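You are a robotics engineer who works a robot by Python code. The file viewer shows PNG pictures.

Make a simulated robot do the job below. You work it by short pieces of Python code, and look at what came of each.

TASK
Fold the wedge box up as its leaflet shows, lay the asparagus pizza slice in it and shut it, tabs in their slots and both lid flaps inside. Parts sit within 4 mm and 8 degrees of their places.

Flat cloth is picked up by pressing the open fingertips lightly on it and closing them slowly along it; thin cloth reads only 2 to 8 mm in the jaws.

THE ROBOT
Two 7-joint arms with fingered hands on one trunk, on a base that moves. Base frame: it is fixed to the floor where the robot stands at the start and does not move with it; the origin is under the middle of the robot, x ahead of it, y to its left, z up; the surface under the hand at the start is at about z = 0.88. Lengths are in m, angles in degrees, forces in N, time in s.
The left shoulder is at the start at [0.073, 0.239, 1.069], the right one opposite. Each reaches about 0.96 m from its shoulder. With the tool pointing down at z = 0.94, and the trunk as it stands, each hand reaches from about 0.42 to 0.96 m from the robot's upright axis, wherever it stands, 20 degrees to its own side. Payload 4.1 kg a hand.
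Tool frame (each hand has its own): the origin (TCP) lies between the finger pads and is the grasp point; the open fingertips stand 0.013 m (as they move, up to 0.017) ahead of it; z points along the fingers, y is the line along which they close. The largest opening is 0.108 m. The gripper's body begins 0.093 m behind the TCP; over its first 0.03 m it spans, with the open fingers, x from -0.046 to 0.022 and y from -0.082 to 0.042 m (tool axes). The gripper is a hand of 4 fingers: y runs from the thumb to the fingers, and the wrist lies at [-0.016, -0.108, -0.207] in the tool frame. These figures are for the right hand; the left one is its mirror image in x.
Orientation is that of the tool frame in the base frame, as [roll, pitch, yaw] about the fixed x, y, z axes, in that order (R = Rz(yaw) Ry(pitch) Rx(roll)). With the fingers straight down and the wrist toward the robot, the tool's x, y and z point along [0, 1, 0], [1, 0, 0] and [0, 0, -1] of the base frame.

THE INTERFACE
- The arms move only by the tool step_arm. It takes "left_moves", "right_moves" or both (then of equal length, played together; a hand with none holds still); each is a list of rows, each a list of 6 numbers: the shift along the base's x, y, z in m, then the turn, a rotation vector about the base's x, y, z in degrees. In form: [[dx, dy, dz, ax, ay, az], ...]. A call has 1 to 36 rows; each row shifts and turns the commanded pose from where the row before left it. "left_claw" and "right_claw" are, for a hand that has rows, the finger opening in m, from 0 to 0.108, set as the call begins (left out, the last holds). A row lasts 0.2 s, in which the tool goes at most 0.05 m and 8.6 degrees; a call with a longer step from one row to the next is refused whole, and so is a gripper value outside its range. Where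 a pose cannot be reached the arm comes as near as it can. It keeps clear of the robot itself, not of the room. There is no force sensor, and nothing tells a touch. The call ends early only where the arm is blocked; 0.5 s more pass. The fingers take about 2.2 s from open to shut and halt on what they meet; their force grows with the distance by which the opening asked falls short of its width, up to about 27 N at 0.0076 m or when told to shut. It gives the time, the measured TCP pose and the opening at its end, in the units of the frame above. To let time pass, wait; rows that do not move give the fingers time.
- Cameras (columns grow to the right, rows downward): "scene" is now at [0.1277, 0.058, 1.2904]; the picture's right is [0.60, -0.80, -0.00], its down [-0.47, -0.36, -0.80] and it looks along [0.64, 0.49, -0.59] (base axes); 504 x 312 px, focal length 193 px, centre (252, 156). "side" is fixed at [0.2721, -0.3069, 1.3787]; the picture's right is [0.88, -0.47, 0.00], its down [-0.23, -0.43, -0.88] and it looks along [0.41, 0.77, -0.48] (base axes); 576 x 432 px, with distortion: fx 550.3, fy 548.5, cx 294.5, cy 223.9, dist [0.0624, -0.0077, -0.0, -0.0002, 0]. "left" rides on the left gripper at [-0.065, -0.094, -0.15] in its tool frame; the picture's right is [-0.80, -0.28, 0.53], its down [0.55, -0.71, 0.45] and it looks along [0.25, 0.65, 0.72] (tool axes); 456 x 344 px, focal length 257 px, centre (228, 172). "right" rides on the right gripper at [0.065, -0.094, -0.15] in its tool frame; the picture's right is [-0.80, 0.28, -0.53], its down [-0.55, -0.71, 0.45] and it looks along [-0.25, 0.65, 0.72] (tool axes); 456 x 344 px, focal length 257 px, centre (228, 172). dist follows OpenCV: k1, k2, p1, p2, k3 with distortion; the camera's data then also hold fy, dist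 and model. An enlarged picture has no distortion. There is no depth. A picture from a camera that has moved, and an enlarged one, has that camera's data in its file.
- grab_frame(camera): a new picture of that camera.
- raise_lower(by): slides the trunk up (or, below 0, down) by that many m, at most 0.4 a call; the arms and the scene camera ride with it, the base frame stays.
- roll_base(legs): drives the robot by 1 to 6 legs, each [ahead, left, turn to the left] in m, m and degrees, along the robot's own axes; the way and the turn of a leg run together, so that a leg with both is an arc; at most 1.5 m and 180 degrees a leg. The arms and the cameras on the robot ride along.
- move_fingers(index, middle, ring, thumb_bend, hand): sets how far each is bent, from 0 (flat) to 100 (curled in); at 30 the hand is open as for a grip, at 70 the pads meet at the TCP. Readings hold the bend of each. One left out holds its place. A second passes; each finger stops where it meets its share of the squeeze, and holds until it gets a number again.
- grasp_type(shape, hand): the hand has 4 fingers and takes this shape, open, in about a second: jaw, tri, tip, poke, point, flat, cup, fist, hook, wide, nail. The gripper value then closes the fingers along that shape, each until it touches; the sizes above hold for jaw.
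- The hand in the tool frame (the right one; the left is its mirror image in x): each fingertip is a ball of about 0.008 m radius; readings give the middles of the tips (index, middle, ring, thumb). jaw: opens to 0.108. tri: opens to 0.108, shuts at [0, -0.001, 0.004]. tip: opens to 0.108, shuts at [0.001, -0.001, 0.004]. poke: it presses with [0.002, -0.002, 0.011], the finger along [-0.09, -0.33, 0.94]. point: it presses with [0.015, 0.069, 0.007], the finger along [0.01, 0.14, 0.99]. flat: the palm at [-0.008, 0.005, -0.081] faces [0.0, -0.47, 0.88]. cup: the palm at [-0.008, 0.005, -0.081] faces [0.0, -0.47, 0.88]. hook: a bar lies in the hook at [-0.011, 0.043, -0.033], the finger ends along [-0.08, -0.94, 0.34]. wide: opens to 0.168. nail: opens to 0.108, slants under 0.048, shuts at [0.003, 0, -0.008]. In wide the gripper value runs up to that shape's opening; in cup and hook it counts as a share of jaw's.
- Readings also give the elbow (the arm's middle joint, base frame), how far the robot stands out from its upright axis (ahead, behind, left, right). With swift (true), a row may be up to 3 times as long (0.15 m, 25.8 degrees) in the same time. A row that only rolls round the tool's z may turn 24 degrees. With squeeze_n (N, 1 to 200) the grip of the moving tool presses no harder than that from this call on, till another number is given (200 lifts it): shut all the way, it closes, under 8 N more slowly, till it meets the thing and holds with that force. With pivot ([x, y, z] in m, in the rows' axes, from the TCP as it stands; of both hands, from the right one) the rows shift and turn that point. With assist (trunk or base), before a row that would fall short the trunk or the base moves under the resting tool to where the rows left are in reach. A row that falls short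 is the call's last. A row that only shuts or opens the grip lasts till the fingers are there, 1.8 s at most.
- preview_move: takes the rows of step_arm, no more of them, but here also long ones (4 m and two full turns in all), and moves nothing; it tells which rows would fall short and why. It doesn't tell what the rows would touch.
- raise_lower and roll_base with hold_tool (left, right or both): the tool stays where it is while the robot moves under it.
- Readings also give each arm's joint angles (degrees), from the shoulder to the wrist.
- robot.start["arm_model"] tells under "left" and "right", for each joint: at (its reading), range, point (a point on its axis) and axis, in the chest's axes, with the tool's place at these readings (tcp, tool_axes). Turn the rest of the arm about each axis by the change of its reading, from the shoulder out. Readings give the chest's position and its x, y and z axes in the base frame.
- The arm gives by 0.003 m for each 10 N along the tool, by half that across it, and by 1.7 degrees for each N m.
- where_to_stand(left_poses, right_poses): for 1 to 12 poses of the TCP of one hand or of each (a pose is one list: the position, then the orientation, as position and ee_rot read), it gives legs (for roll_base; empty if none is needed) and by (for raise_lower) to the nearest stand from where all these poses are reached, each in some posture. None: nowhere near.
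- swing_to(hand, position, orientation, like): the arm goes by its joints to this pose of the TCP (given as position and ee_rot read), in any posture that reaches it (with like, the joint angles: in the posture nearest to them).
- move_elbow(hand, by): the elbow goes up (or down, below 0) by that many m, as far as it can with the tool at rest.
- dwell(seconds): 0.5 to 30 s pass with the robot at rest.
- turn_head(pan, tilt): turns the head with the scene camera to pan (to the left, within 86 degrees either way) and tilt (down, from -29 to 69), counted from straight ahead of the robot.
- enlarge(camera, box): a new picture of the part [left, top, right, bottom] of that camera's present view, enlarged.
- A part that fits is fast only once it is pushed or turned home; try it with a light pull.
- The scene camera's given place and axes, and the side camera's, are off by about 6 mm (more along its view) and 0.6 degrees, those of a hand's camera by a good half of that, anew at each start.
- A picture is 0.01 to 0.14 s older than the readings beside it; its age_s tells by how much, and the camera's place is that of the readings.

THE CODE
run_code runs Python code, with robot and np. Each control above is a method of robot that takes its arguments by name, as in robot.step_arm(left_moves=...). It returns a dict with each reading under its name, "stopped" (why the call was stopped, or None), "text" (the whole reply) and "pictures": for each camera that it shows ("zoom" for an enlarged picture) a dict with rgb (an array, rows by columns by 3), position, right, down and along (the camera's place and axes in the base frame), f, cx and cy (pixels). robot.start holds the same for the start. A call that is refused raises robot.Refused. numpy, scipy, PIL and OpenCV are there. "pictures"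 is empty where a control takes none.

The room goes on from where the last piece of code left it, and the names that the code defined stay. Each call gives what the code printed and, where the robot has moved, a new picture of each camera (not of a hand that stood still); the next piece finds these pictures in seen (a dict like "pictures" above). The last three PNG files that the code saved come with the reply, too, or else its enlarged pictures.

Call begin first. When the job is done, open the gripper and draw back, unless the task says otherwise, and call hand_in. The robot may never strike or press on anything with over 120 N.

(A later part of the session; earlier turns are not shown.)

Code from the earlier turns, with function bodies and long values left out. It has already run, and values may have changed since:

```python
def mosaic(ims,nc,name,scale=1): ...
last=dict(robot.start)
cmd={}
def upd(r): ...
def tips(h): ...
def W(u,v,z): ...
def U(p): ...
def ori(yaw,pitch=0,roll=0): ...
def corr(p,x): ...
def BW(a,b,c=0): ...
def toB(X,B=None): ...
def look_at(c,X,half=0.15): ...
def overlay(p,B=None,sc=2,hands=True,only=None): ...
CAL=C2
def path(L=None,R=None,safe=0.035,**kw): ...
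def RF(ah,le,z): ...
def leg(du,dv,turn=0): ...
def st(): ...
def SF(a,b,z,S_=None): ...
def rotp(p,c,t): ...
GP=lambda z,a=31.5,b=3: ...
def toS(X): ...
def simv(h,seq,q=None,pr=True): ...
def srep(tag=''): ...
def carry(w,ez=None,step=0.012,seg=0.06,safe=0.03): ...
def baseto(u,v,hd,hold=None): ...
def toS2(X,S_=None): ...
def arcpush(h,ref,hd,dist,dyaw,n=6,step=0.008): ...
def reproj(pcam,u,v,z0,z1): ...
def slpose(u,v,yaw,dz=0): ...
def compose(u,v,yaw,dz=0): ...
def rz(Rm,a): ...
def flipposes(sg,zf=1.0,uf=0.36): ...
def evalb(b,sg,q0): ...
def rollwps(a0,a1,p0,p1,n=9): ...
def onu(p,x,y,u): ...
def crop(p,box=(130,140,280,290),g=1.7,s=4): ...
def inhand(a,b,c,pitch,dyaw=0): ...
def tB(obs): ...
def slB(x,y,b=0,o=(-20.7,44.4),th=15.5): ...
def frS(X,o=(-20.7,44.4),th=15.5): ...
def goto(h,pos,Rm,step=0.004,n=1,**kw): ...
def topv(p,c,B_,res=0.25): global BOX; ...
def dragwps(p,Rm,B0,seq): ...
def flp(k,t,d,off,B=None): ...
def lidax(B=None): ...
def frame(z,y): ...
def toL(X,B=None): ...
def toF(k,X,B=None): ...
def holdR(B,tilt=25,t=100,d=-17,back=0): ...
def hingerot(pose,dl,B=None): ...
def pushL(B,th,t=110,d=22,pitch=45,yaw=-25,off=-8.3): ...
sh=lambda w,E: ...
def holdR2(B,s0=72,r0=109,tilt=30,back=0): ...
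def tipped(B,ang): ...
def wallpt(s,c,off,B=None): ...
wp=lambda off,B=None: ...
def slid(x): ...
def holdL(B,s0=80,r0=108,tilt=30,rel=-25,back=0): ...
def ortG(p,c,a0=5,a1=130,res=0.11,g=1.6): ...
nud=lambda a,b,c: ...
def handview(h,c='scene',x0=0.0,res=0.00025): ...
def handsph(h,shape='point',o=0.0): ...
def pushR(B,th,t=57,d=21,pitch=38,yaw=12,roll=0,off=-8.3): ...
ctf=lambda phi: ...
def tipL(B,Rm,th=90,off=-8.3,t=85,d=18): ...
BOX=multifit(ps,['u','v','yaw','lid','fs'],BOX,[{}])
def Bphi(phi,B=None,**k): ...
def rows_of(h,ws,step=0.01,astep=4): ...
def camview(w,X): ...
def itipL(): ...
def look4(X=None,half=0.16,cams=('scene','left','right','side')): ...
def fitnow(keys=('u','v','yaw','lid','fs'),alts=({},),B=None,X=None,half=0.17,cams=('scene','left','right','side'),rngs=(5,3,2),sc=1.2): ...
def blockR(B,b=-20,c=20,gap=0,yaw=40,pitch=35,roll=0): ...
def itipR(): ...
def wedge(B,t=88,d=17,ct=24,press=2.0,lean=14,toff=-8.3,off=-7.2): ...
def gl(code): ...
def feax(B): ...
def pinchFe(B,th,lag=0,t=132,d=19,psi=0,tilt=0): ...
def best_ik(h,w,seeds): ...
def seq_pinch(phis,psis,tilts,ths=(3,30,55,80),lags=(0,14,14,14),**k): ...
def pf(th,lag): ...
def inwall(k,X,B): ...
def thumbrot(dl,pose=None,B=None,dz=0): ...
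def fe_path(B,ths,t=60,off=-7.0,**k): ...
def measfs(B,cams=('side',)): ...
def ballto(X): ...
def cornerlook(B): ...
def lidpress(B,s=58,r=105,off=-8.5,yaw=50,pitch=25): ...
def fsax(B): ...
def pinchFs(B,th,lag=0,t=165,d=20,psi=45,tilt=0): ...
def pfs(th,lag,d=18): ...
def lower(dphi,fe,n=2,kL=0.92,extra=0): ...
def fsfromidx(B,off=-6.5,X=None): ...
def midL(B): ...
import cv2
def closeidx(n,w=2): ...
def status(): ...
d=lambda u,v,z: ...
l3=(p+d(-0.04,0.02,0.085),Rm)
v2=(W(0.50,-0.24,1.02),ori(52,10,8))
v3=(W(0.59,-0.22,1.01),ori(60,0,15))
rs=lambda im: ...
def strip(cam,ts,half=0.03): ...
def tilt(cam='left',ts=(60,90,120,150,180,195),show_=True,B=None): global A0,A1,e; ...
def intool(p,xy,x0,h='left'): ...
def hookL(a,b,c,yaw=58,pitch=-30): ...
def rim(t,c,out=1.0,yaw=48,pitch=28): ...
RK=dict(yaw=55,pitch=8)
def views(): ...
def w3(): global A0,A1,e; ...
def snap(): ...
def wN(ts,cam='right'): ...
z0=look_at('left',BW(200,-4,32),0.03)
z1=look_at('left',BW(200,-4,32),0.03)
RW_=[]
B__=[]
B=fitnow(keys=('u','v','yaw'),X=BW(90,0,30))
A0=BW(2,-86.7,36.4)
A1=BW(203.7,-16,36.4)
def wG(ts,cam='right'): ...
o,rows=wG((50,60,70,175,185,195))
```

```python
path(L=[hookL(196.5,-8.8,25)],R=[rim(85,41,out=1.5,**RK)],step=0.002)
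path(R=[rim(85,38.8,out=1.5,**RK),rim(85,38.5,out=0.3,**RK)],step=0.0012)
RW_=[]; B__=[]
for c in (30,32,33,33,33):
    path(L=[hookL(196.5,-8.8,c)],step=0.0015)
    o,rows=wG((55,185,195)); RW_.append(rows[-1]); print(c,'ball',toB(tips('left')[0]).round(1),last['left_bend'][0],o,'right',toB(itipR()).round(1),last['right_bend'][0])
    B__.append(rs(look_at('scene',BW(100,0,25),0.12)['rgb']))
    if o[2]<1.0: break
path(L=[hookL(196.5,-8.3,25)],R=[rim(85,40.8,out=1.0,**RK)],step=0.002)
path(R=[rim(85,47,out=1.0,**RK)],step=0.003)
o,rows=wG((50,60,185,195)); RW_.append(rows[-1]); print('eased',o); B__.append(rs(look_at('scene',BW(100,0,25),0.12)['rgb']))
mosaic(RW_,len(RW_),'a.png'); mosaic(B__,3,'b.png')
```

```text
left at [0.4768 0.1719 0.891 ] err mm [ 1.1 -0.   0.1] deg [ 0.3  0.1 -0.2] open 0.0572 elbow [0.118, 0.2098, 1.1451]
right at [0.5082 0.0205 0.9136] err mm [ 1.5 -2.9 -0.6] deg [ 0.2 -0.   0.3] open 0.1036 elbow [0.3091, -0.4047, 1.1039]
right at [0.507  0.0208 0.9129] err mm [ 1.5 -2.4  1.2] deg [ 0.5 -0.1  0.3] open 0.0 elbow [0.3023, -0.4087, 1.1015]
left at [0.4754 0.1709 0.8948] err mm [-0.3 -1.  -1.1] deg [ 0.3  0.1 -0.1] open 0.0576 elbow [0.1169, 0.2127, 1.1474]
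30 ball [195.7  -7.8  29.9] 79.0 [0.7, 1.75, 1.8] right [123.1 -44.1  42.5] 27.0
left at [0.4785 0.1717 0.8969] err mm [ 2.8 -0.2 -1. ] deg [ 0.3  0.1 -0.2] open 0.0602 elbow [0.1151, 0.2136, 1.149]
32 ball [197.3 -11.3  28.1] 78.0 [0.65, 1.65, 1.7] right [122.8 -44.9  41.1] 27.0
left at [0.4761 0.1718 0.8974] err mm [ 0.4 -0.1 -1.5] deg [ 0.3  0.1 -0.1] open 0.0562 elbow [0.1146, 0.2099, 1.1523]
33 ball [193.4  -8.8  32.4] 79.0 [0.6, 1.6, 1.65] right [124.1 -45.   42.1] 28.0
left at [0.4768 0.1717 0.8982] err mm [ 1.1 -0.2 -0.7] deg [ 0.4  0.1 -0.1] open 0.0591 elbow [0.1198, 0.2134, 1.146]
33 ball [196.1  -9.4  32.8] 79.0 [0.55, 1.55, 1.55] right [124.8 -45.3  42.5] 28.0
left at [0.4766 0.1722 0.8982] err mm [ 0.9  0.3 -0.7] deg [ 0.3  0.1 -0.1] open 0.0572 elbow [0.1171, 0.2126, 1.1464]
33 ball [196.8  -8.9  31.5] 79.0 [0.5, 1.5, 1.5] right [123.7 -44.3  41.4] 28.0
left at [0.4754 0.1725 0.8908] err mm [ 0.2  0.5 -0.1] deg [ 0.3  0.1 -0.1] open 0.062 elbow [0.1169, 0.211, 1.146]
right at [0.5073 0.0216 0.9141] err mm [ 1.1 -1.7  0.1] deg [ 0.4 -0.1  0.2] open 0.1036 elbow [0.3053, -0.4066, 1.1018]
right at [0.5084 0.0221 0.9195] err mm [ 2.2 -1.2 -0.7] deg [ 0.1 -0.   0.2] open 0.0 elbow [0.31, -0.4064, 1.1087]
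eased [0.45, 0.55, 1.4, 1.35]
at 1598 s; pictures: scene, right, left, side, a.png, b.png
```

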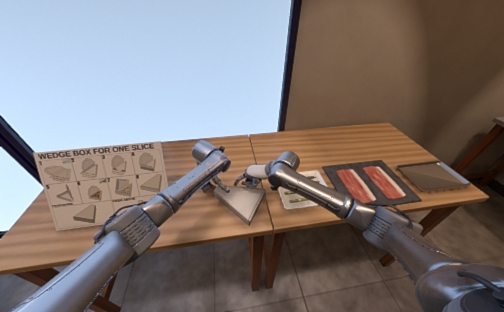

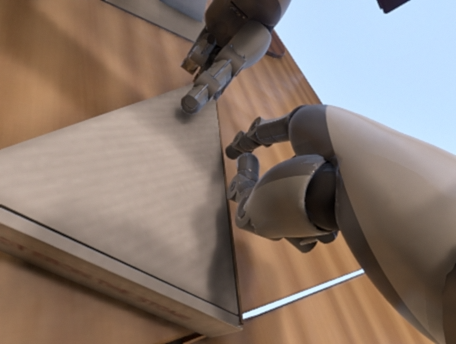

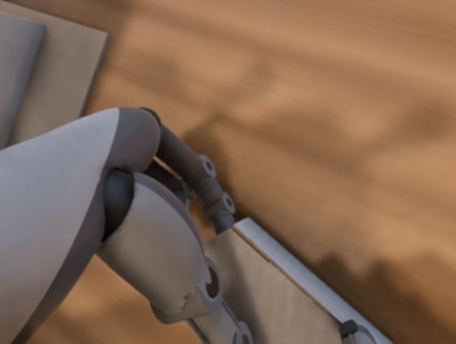

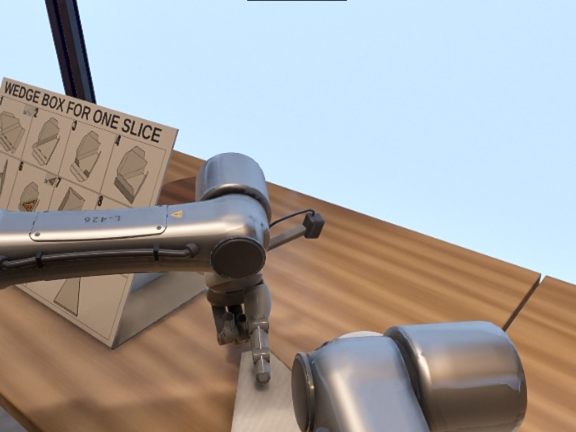

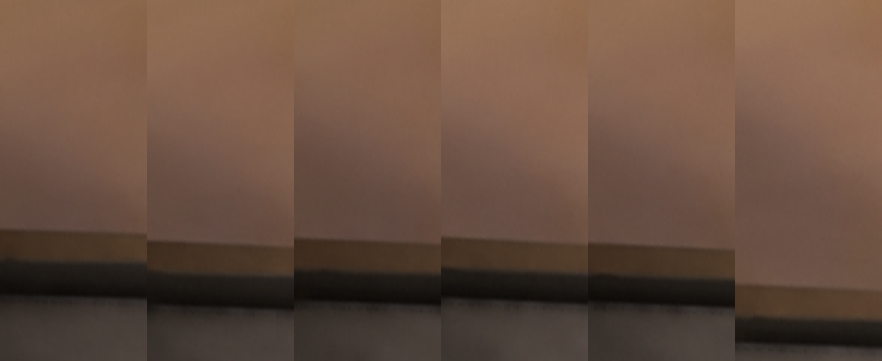

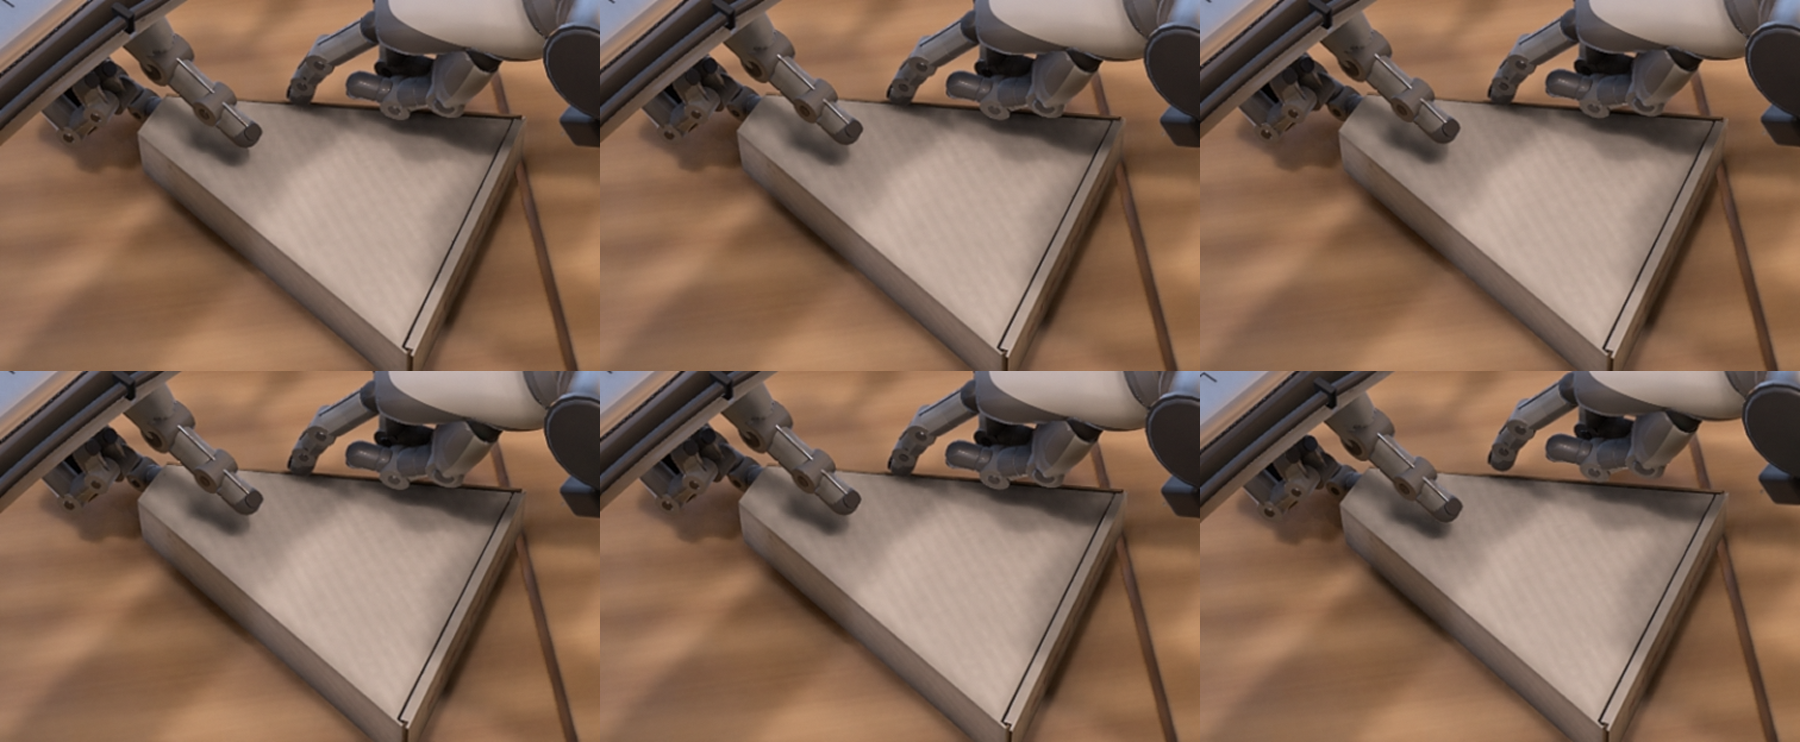

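```python
path(L=[hookL(197,-7,22.5)],R=[rim(85,62,out=1.0,**RK)],step=0.004)
path(L=[hookL(222,-7,22.5)],step=0.004)
print('ball',toB(tips('left')[0]).round(1))
za=look_at('left',BW(200,-4,20),0.04)
path(L=[hookL(222,-6,95)],R=[rim(110,120,out=1.0,**RK)],step=0.012)
l4=hookL(215,0,125,yaw=20,pitch=-8)
simv('left',[(None,w,None) for w in (l4,l3)])
path(L=[l4,(l3[0]+np.array([0,0,0.01]),l3[1])],step=0.015,astep=5)
p,Rm=cmd['right']; path(R=[(W(0.40,-0.28,0.99),ori(42,20))],step=0.02,astep=5)
B=fitnow(keys=('u','v','yaw','lid','wl','wr','end'),B=dict(BOX,yaw=58.3,v=-0.197),X=BW(70,0,30))
BOX.update({k:B[k] for k in('u','v','yaw')})
tilt('left',ts=(70,95,120,150,180,195),show_=False)
mosaic([rs(za['rgb'])],1,'b.png')
```

```text
left at [0.4749 0.1726 0.8894] err mm [ 0.9 -0.1  1. ] deg [ 0.3  0.1 -0.2] open 0.0575 elbow [0.1138, 0.2129, 1.147]
right at [0.5068 0.0219 0.9338] err mm [ 0.6 -1.4 -1.4] deg [ 0.1 -0.   0.2] open 0.0 elbow [0.3116, -0.4076, 1.1117]
left at [0.4785 0.1964 0.8884] err mm [ 0.9 -1.   0. ] deg [ 0.3  0.1 -0.1] open 0.0575 elbow [0.1196, 0.2145, 1.155]
ball [220.8  -7.1  22.8]
left at [0.4771 0.1966 0.9615] err mm [ 0.5 -1.   0.6] deg [ 0.3  0.1 -0.1] open 0.0575 elbow [0.1206, 0.2397, 1.1683]
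right at [ 0.5111 -0.0041  0.9926] err mm [ 0.1 -2.9 -0.6] deg [ 0.2 -0.   0.2] open 0.0 elbow [0.3229, -0.4341, 1.1385]
[-0.21 -0.09  2.9   1.35] [ 0.52 -0.    0.99] [ 56.  21. -57.  82.  30. -89.  79.] err 0.0 leaf 0.067 box 0.08 elb [0.2  0.23 1.17] 
[-0.21 -0.09  2.9   1.35] [ 0.44 -0.08  1.01] [ 41.  32. -59. 107.  17. -56.  68.] err 0.0 leaf 0.105 box 0.029 elb [0.12 0.31 1.12] 
left at [0.4342 0.0971 1.0189] err mm [ 2.  -2.   0.3] deg [-0.1 -0.2  0. ] open 0.0575 elbow [-0.0048, 0.337, 1.1169]
right at [ 0.478  -0.1061  0.99  ] err mm [ 0.8 -3.   0. ] deg [ 0.3 -0.1 -0.1] open 0.0 elbow [0.2172, -0.5456, 1.0966]
{'u': 0.3947, 'v': -0.1962, 'yaw': 57.5, 'lid': 90.8, 'wl': 89.8, 'wr': 96.1, 'end': 89.4} score 297.19
idx [  64.6 -112.8   76.5] thumb [ 93.5  86.7 -54.4] tips [[-0.0046, -0.0109, -0.0129], [0.0103, -0.0819, -0.0083]]
widths [0.55 0.7  0.8  1.   1.15 1.25] elev 50.8 tilt past level 0.8 corner mm 2.3
at 1608 s; pictures: scene, right, left, side, a.png, b.png
```

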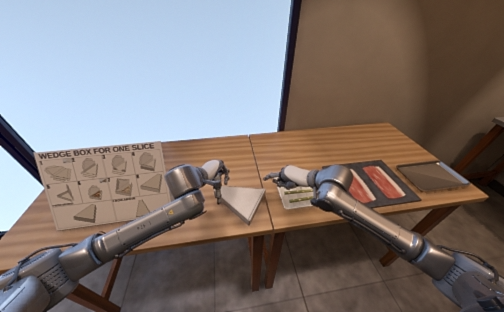

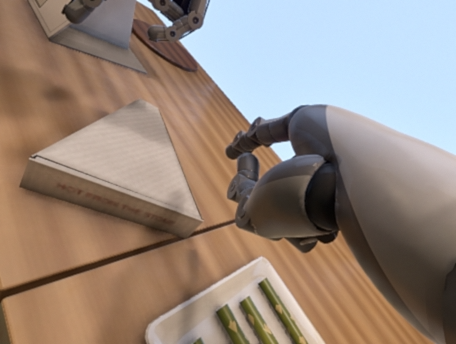

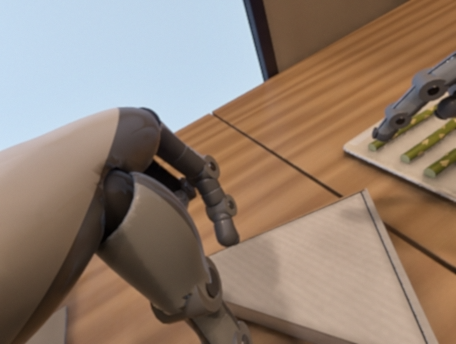

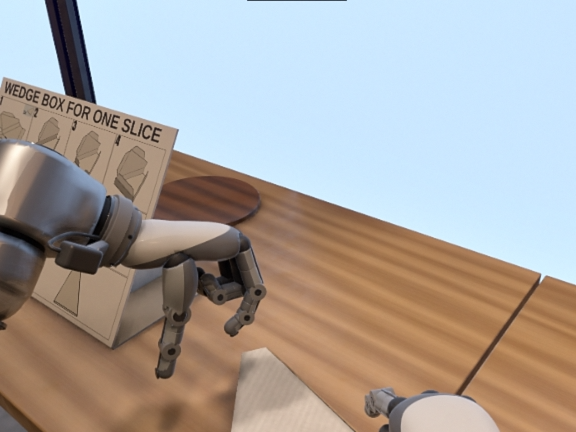

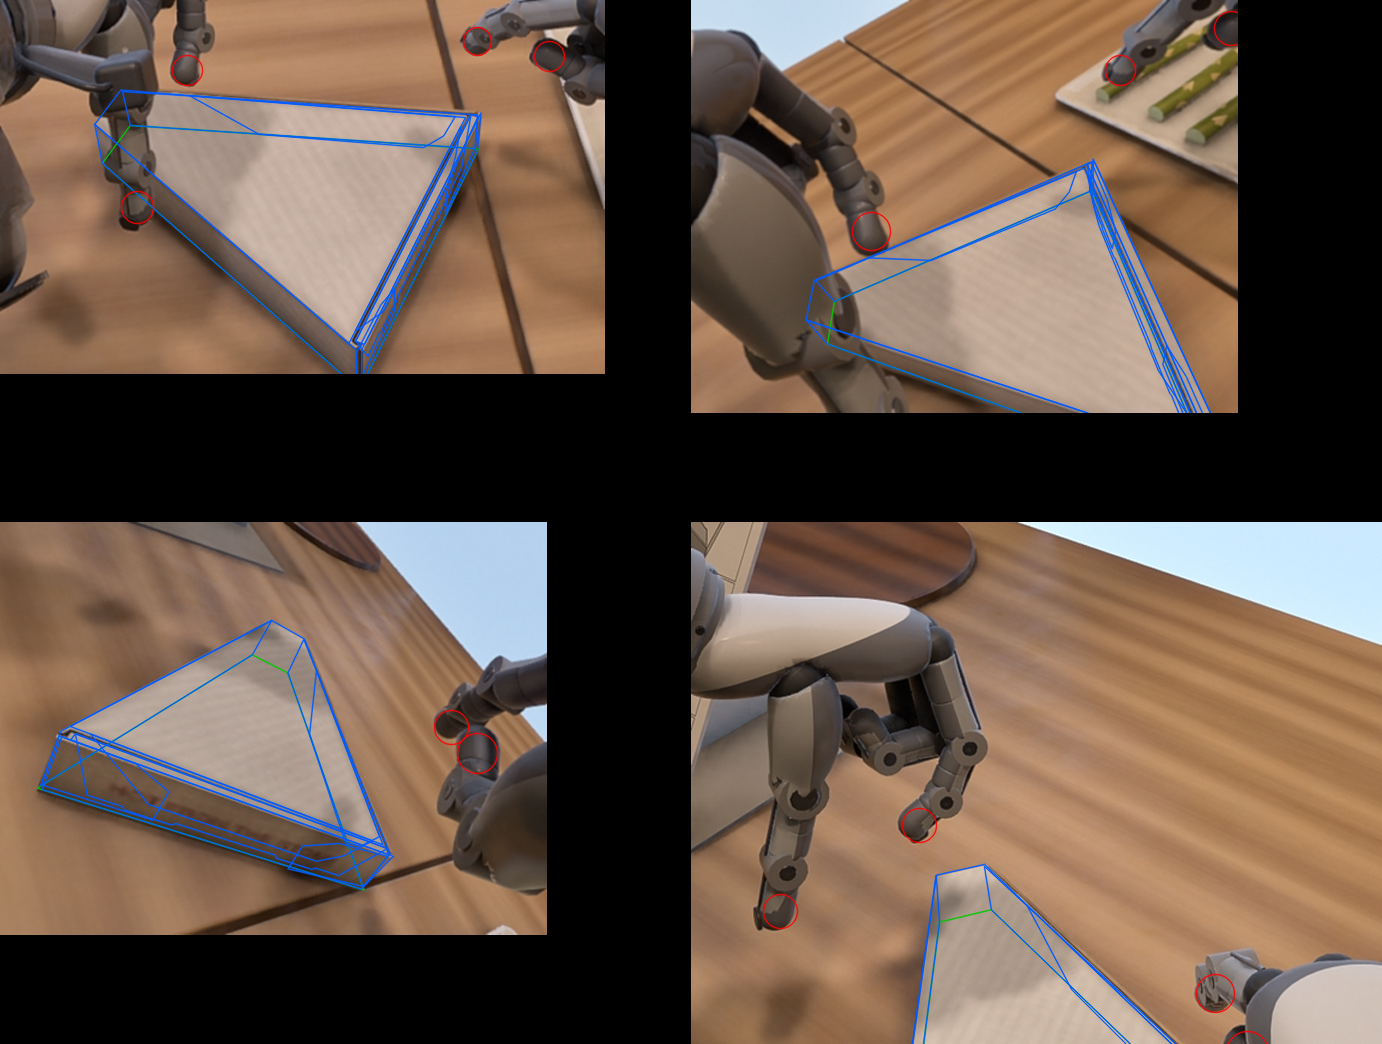

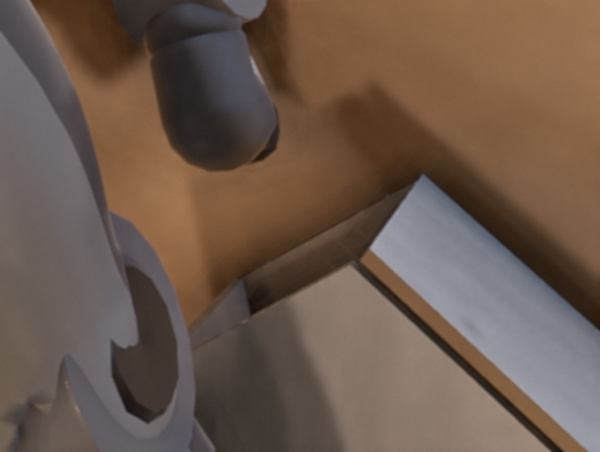

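```python
path(R=[v2,v3],step=0.02,astep=5)
zs=[look_at('right',BW(5,-80,30),0.03),look_at('right',BW(90,-45,30),0.14),look_at('left',BW(5,-80,36),0.03),look_at('scene',BW(3,80,25),0.04),look_at('scene',BW(70,0,20),0.14),look_at('side',BW(170,-10,30),0.05)]
mosaic([rs(p['rgb']) for p in zs],3,'b.png')
s0=robot.start['pictures']['side']; s1=robot.grab_frame(camera='side')['pictures']['side']
c0=robot.start['pictures']['scene']
try:
    q=corr(dict(c0),CAL['scene']); q['cam']='scene'; ov=overlay(q,BOX,sc=2.0,hands=False)
except Exception as ex: print(ex); ov=c0['rgb']
mosaic([s0['rgb'],s1['rgb'],cv2.absdiff(s0['rgb'],s1['rgb'])],3,'a.png'); mosaic([ov],1,'c.png')
```

```text
right at [0.6302 0.0237 1.0112] err mm [ 1.  -2.1  1.2] deg [-0.1  0.  -0.1] open 0.0 elbow [0.385, -0.2725, 1.2444]
at 1612 s; pictures: scene, right, side, b.png, a.png, c.png
```

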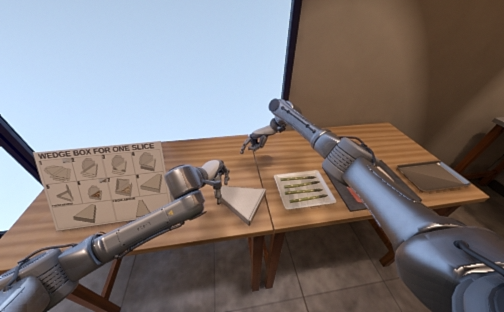

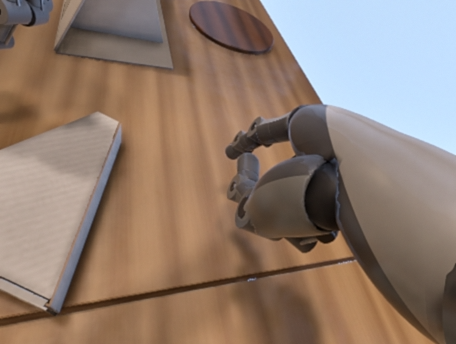

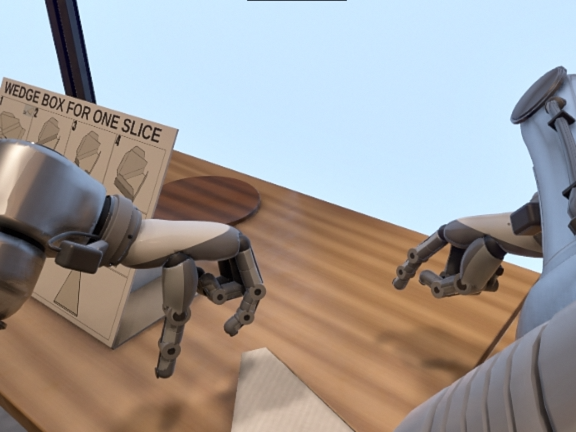

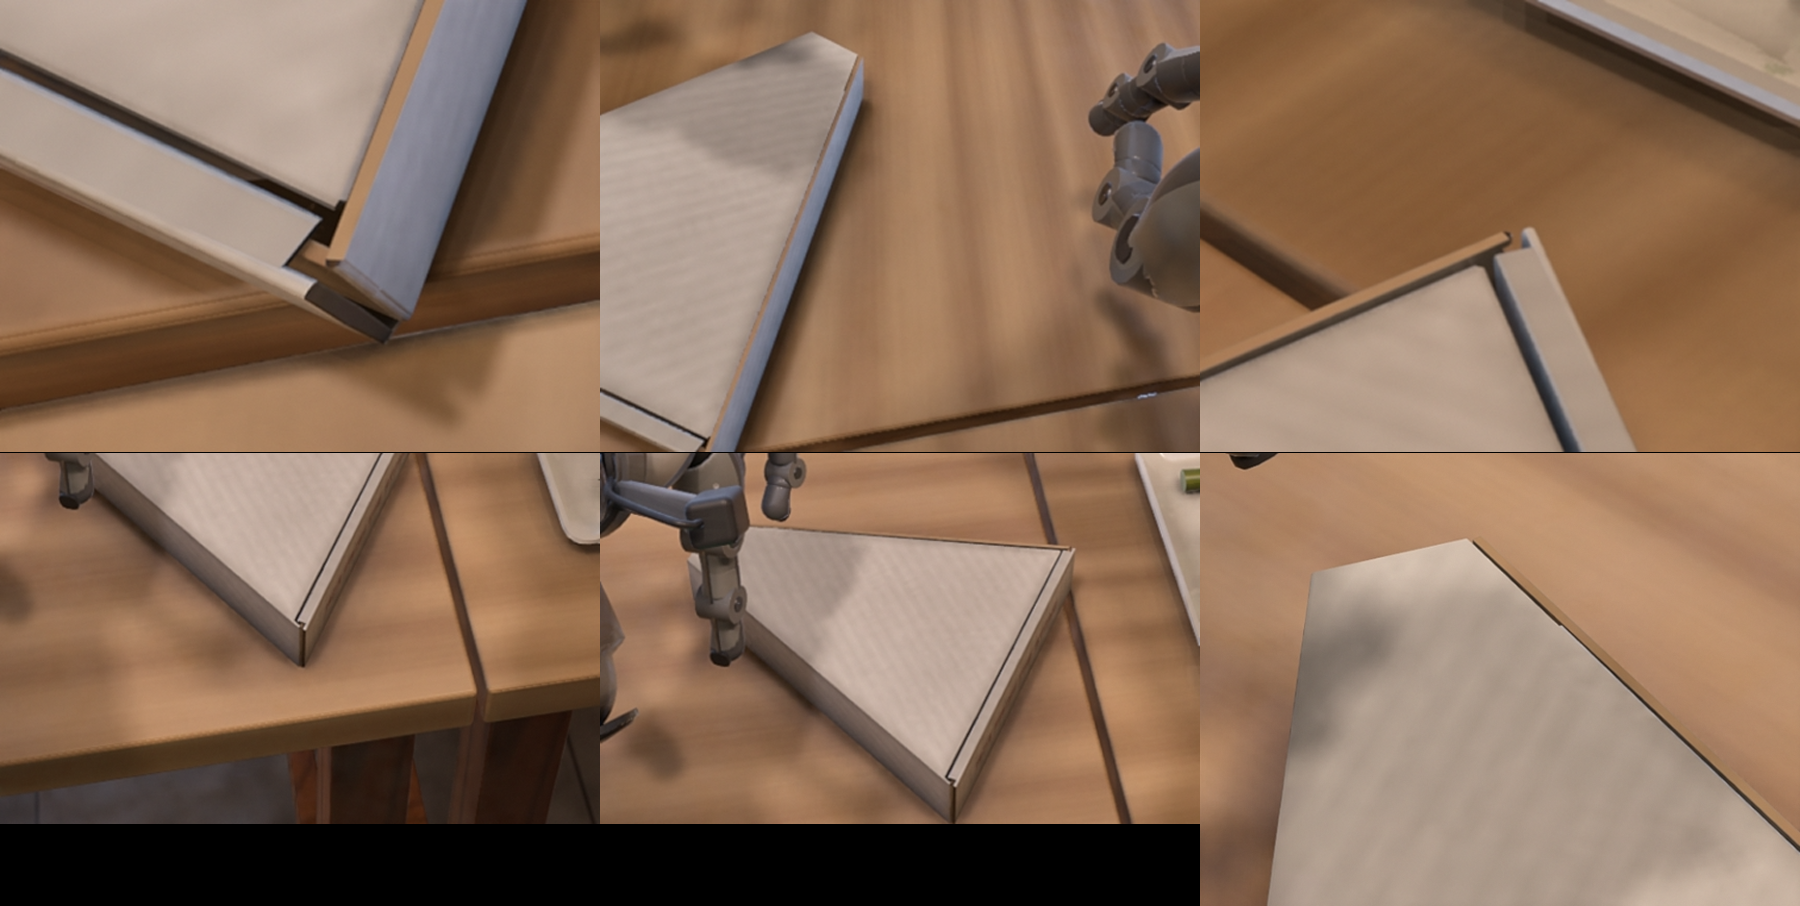

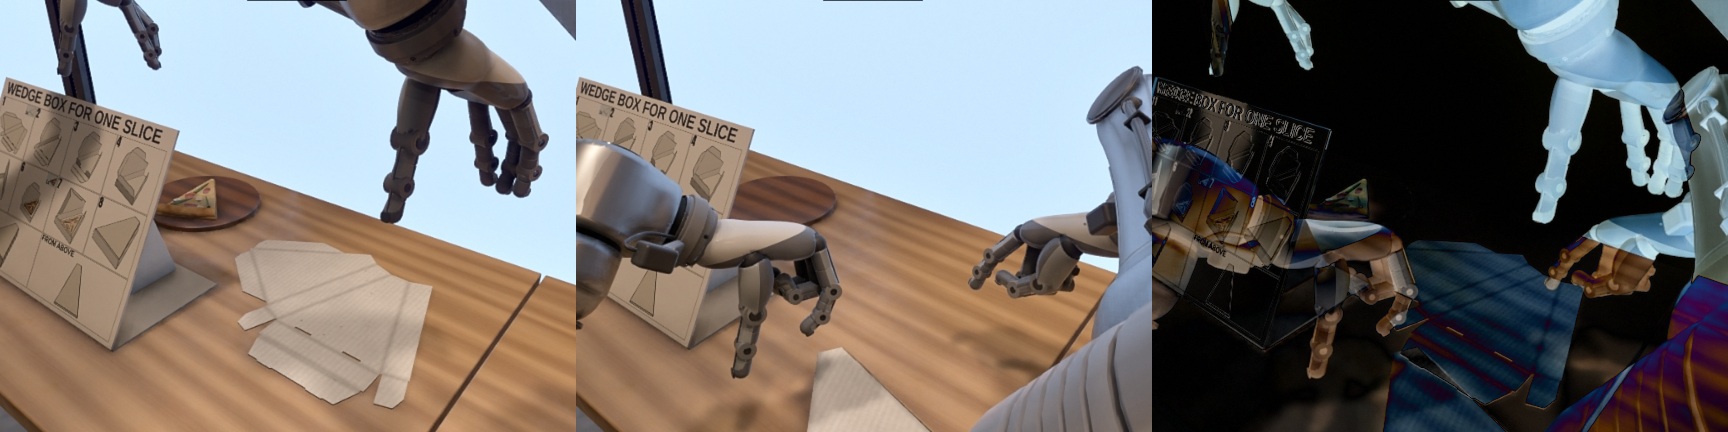

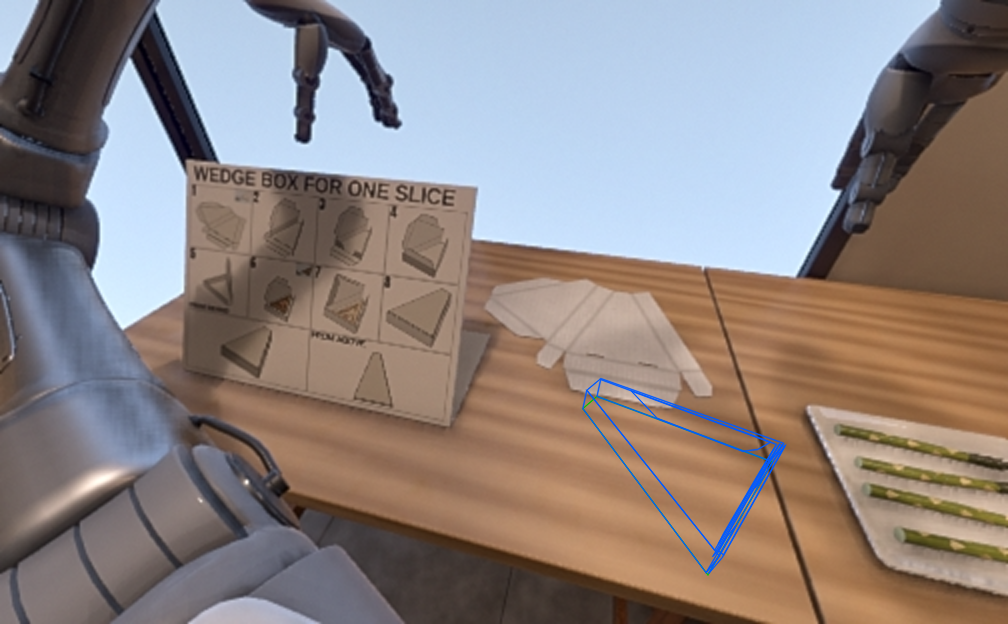

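```python
rb=(W(0.27,-0.36,1.08),ori(30,15)); p,Rm=cmd['left']; lb=(W(0.27,0.0,1.10),Rm)
simv('right',[(None,w,None) for w in (v2,rb)]); simv('left',[(None,lb,None)])
path(R=[v2,rb],step=0.025,astep=6); path(L=[(p+np.array([0,0,0.04]),Rm),lb],step=0.02)
upd(robot.grasp_type(shape='jaw',hand='left')); upd(robot.grasp_type(shape='jaw',hand='right'))
upd(robot.step_arm(left_moves=[[0]*6]*3,right_moves=[[0]*6]*3,left_claw=0.108,right_claw=0.108))
upd(robot.dwell(seconds=20))
print(last['left_opening'],last['right_opening'],U(tips('left')).round(2).tolist() if False else '',last['left_position'],last['right_position'])
tilt('scene',ts=(70,95,120,150,180,195),show_=False)
s1=robot.grab_frame(camera='side')['pictures']['side']
g=lambda im: cv2.cvtColor(im[85:145,5:165],cv2.COLOR_RGB2GRAY).astype(np.float32)
print('leaflet shift px',np.round(cv2.phaseCorrelate(g(s0['rgb']),g(s1['rgb']))[0],2))
zs=[look_at('scene',BW(70,0,20),0.14),look_at('right',BW(50,0,20),0.13),look_at('left',BW(70,0,20),0.14)]
mosaic([rs(p['rgb']) for p in zs],3,'b.png')
```

```text
[-0.21 -0.09  2.9   1.35] [ 0.5  -0.24  1.02] [ 40.  45. -34.  95.  75. -57. -10.] err 0.0 leaf 0.348 box 0.174 elb [ 0.15 -0.54  1.16] 
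[-0.21 -0.09  2.9   1.35] [ 0.27 -0.36  1.08] [ 11.  94. -49. 142.   2. -30.  76.] err 0.01 leaf 0.389 box 0.179 elb [-0.06 -0.7   1.36] 
[-0.21 -0.09  2.9   1.35] [ 0.27 -0.    1.1 ] [  89.   62. -123.  142.   -9.  -54.  134.] err 0.01 leaf 0.171 box 0.045 elb [0.15 0.41 1.43] 
right at [ 0.389  -0.2294  1.0808] err mm [ 0.6 -2.2  0.8] deg [ 0.1 -0.1 -0.1] open 0.0 elbow [0.1976, -0.6829, 1.3199]
left at [0.2497 0.1038 1.0988] err mm [ 0.8 -0.8 -1.2] deg [ 0.1 -0.1 -0.3] open 0.0576 elbow [-0.0439, 0.4494, 1.3666]
0.1058 0.1051  [0.25, 0.104, 1.0988] [0.3896, -0.2292, 1.082]
widths [0.95 1.4  1.05 1.45 1.35 1.3 ] elev 50.0 tilt past level 0.32 corner mm 0.9
leaflet shift px [-1.   -0.89]
at 1642 s; pictures: scene, right, left, side, b.png
```

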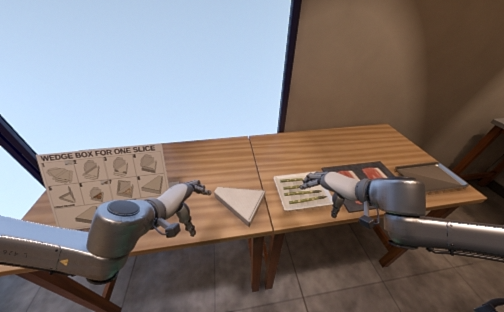

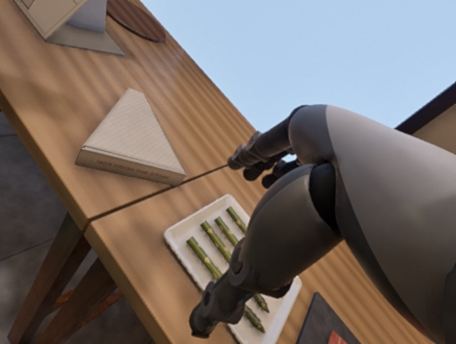

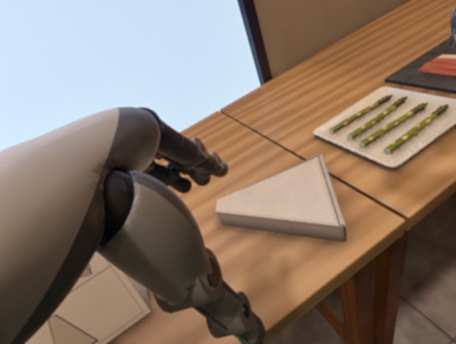

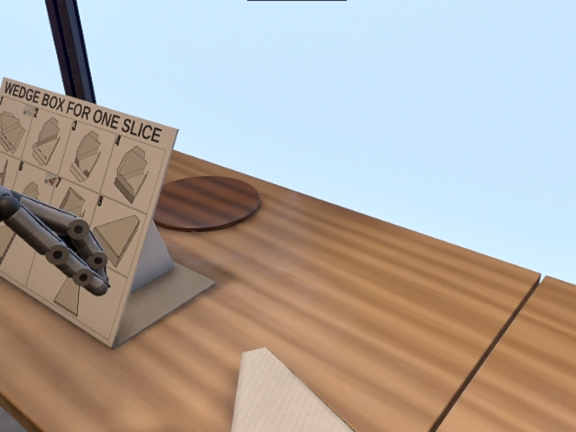

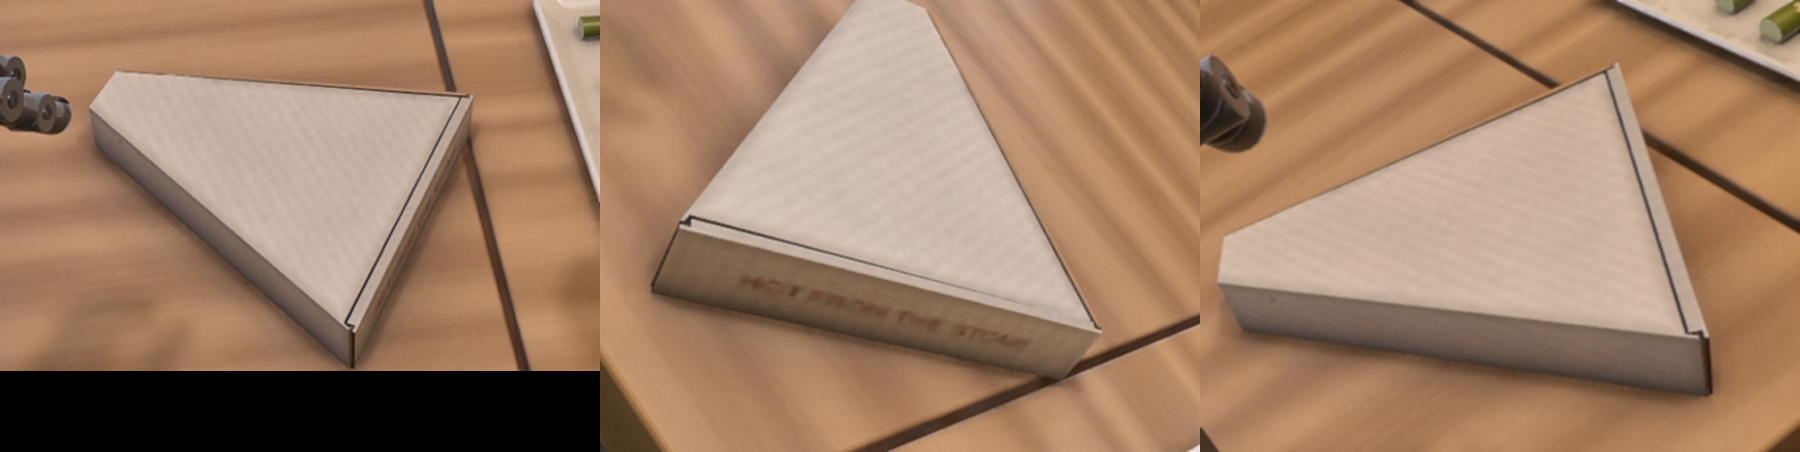

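Request:
hand_in()

```text
Handed in.
```

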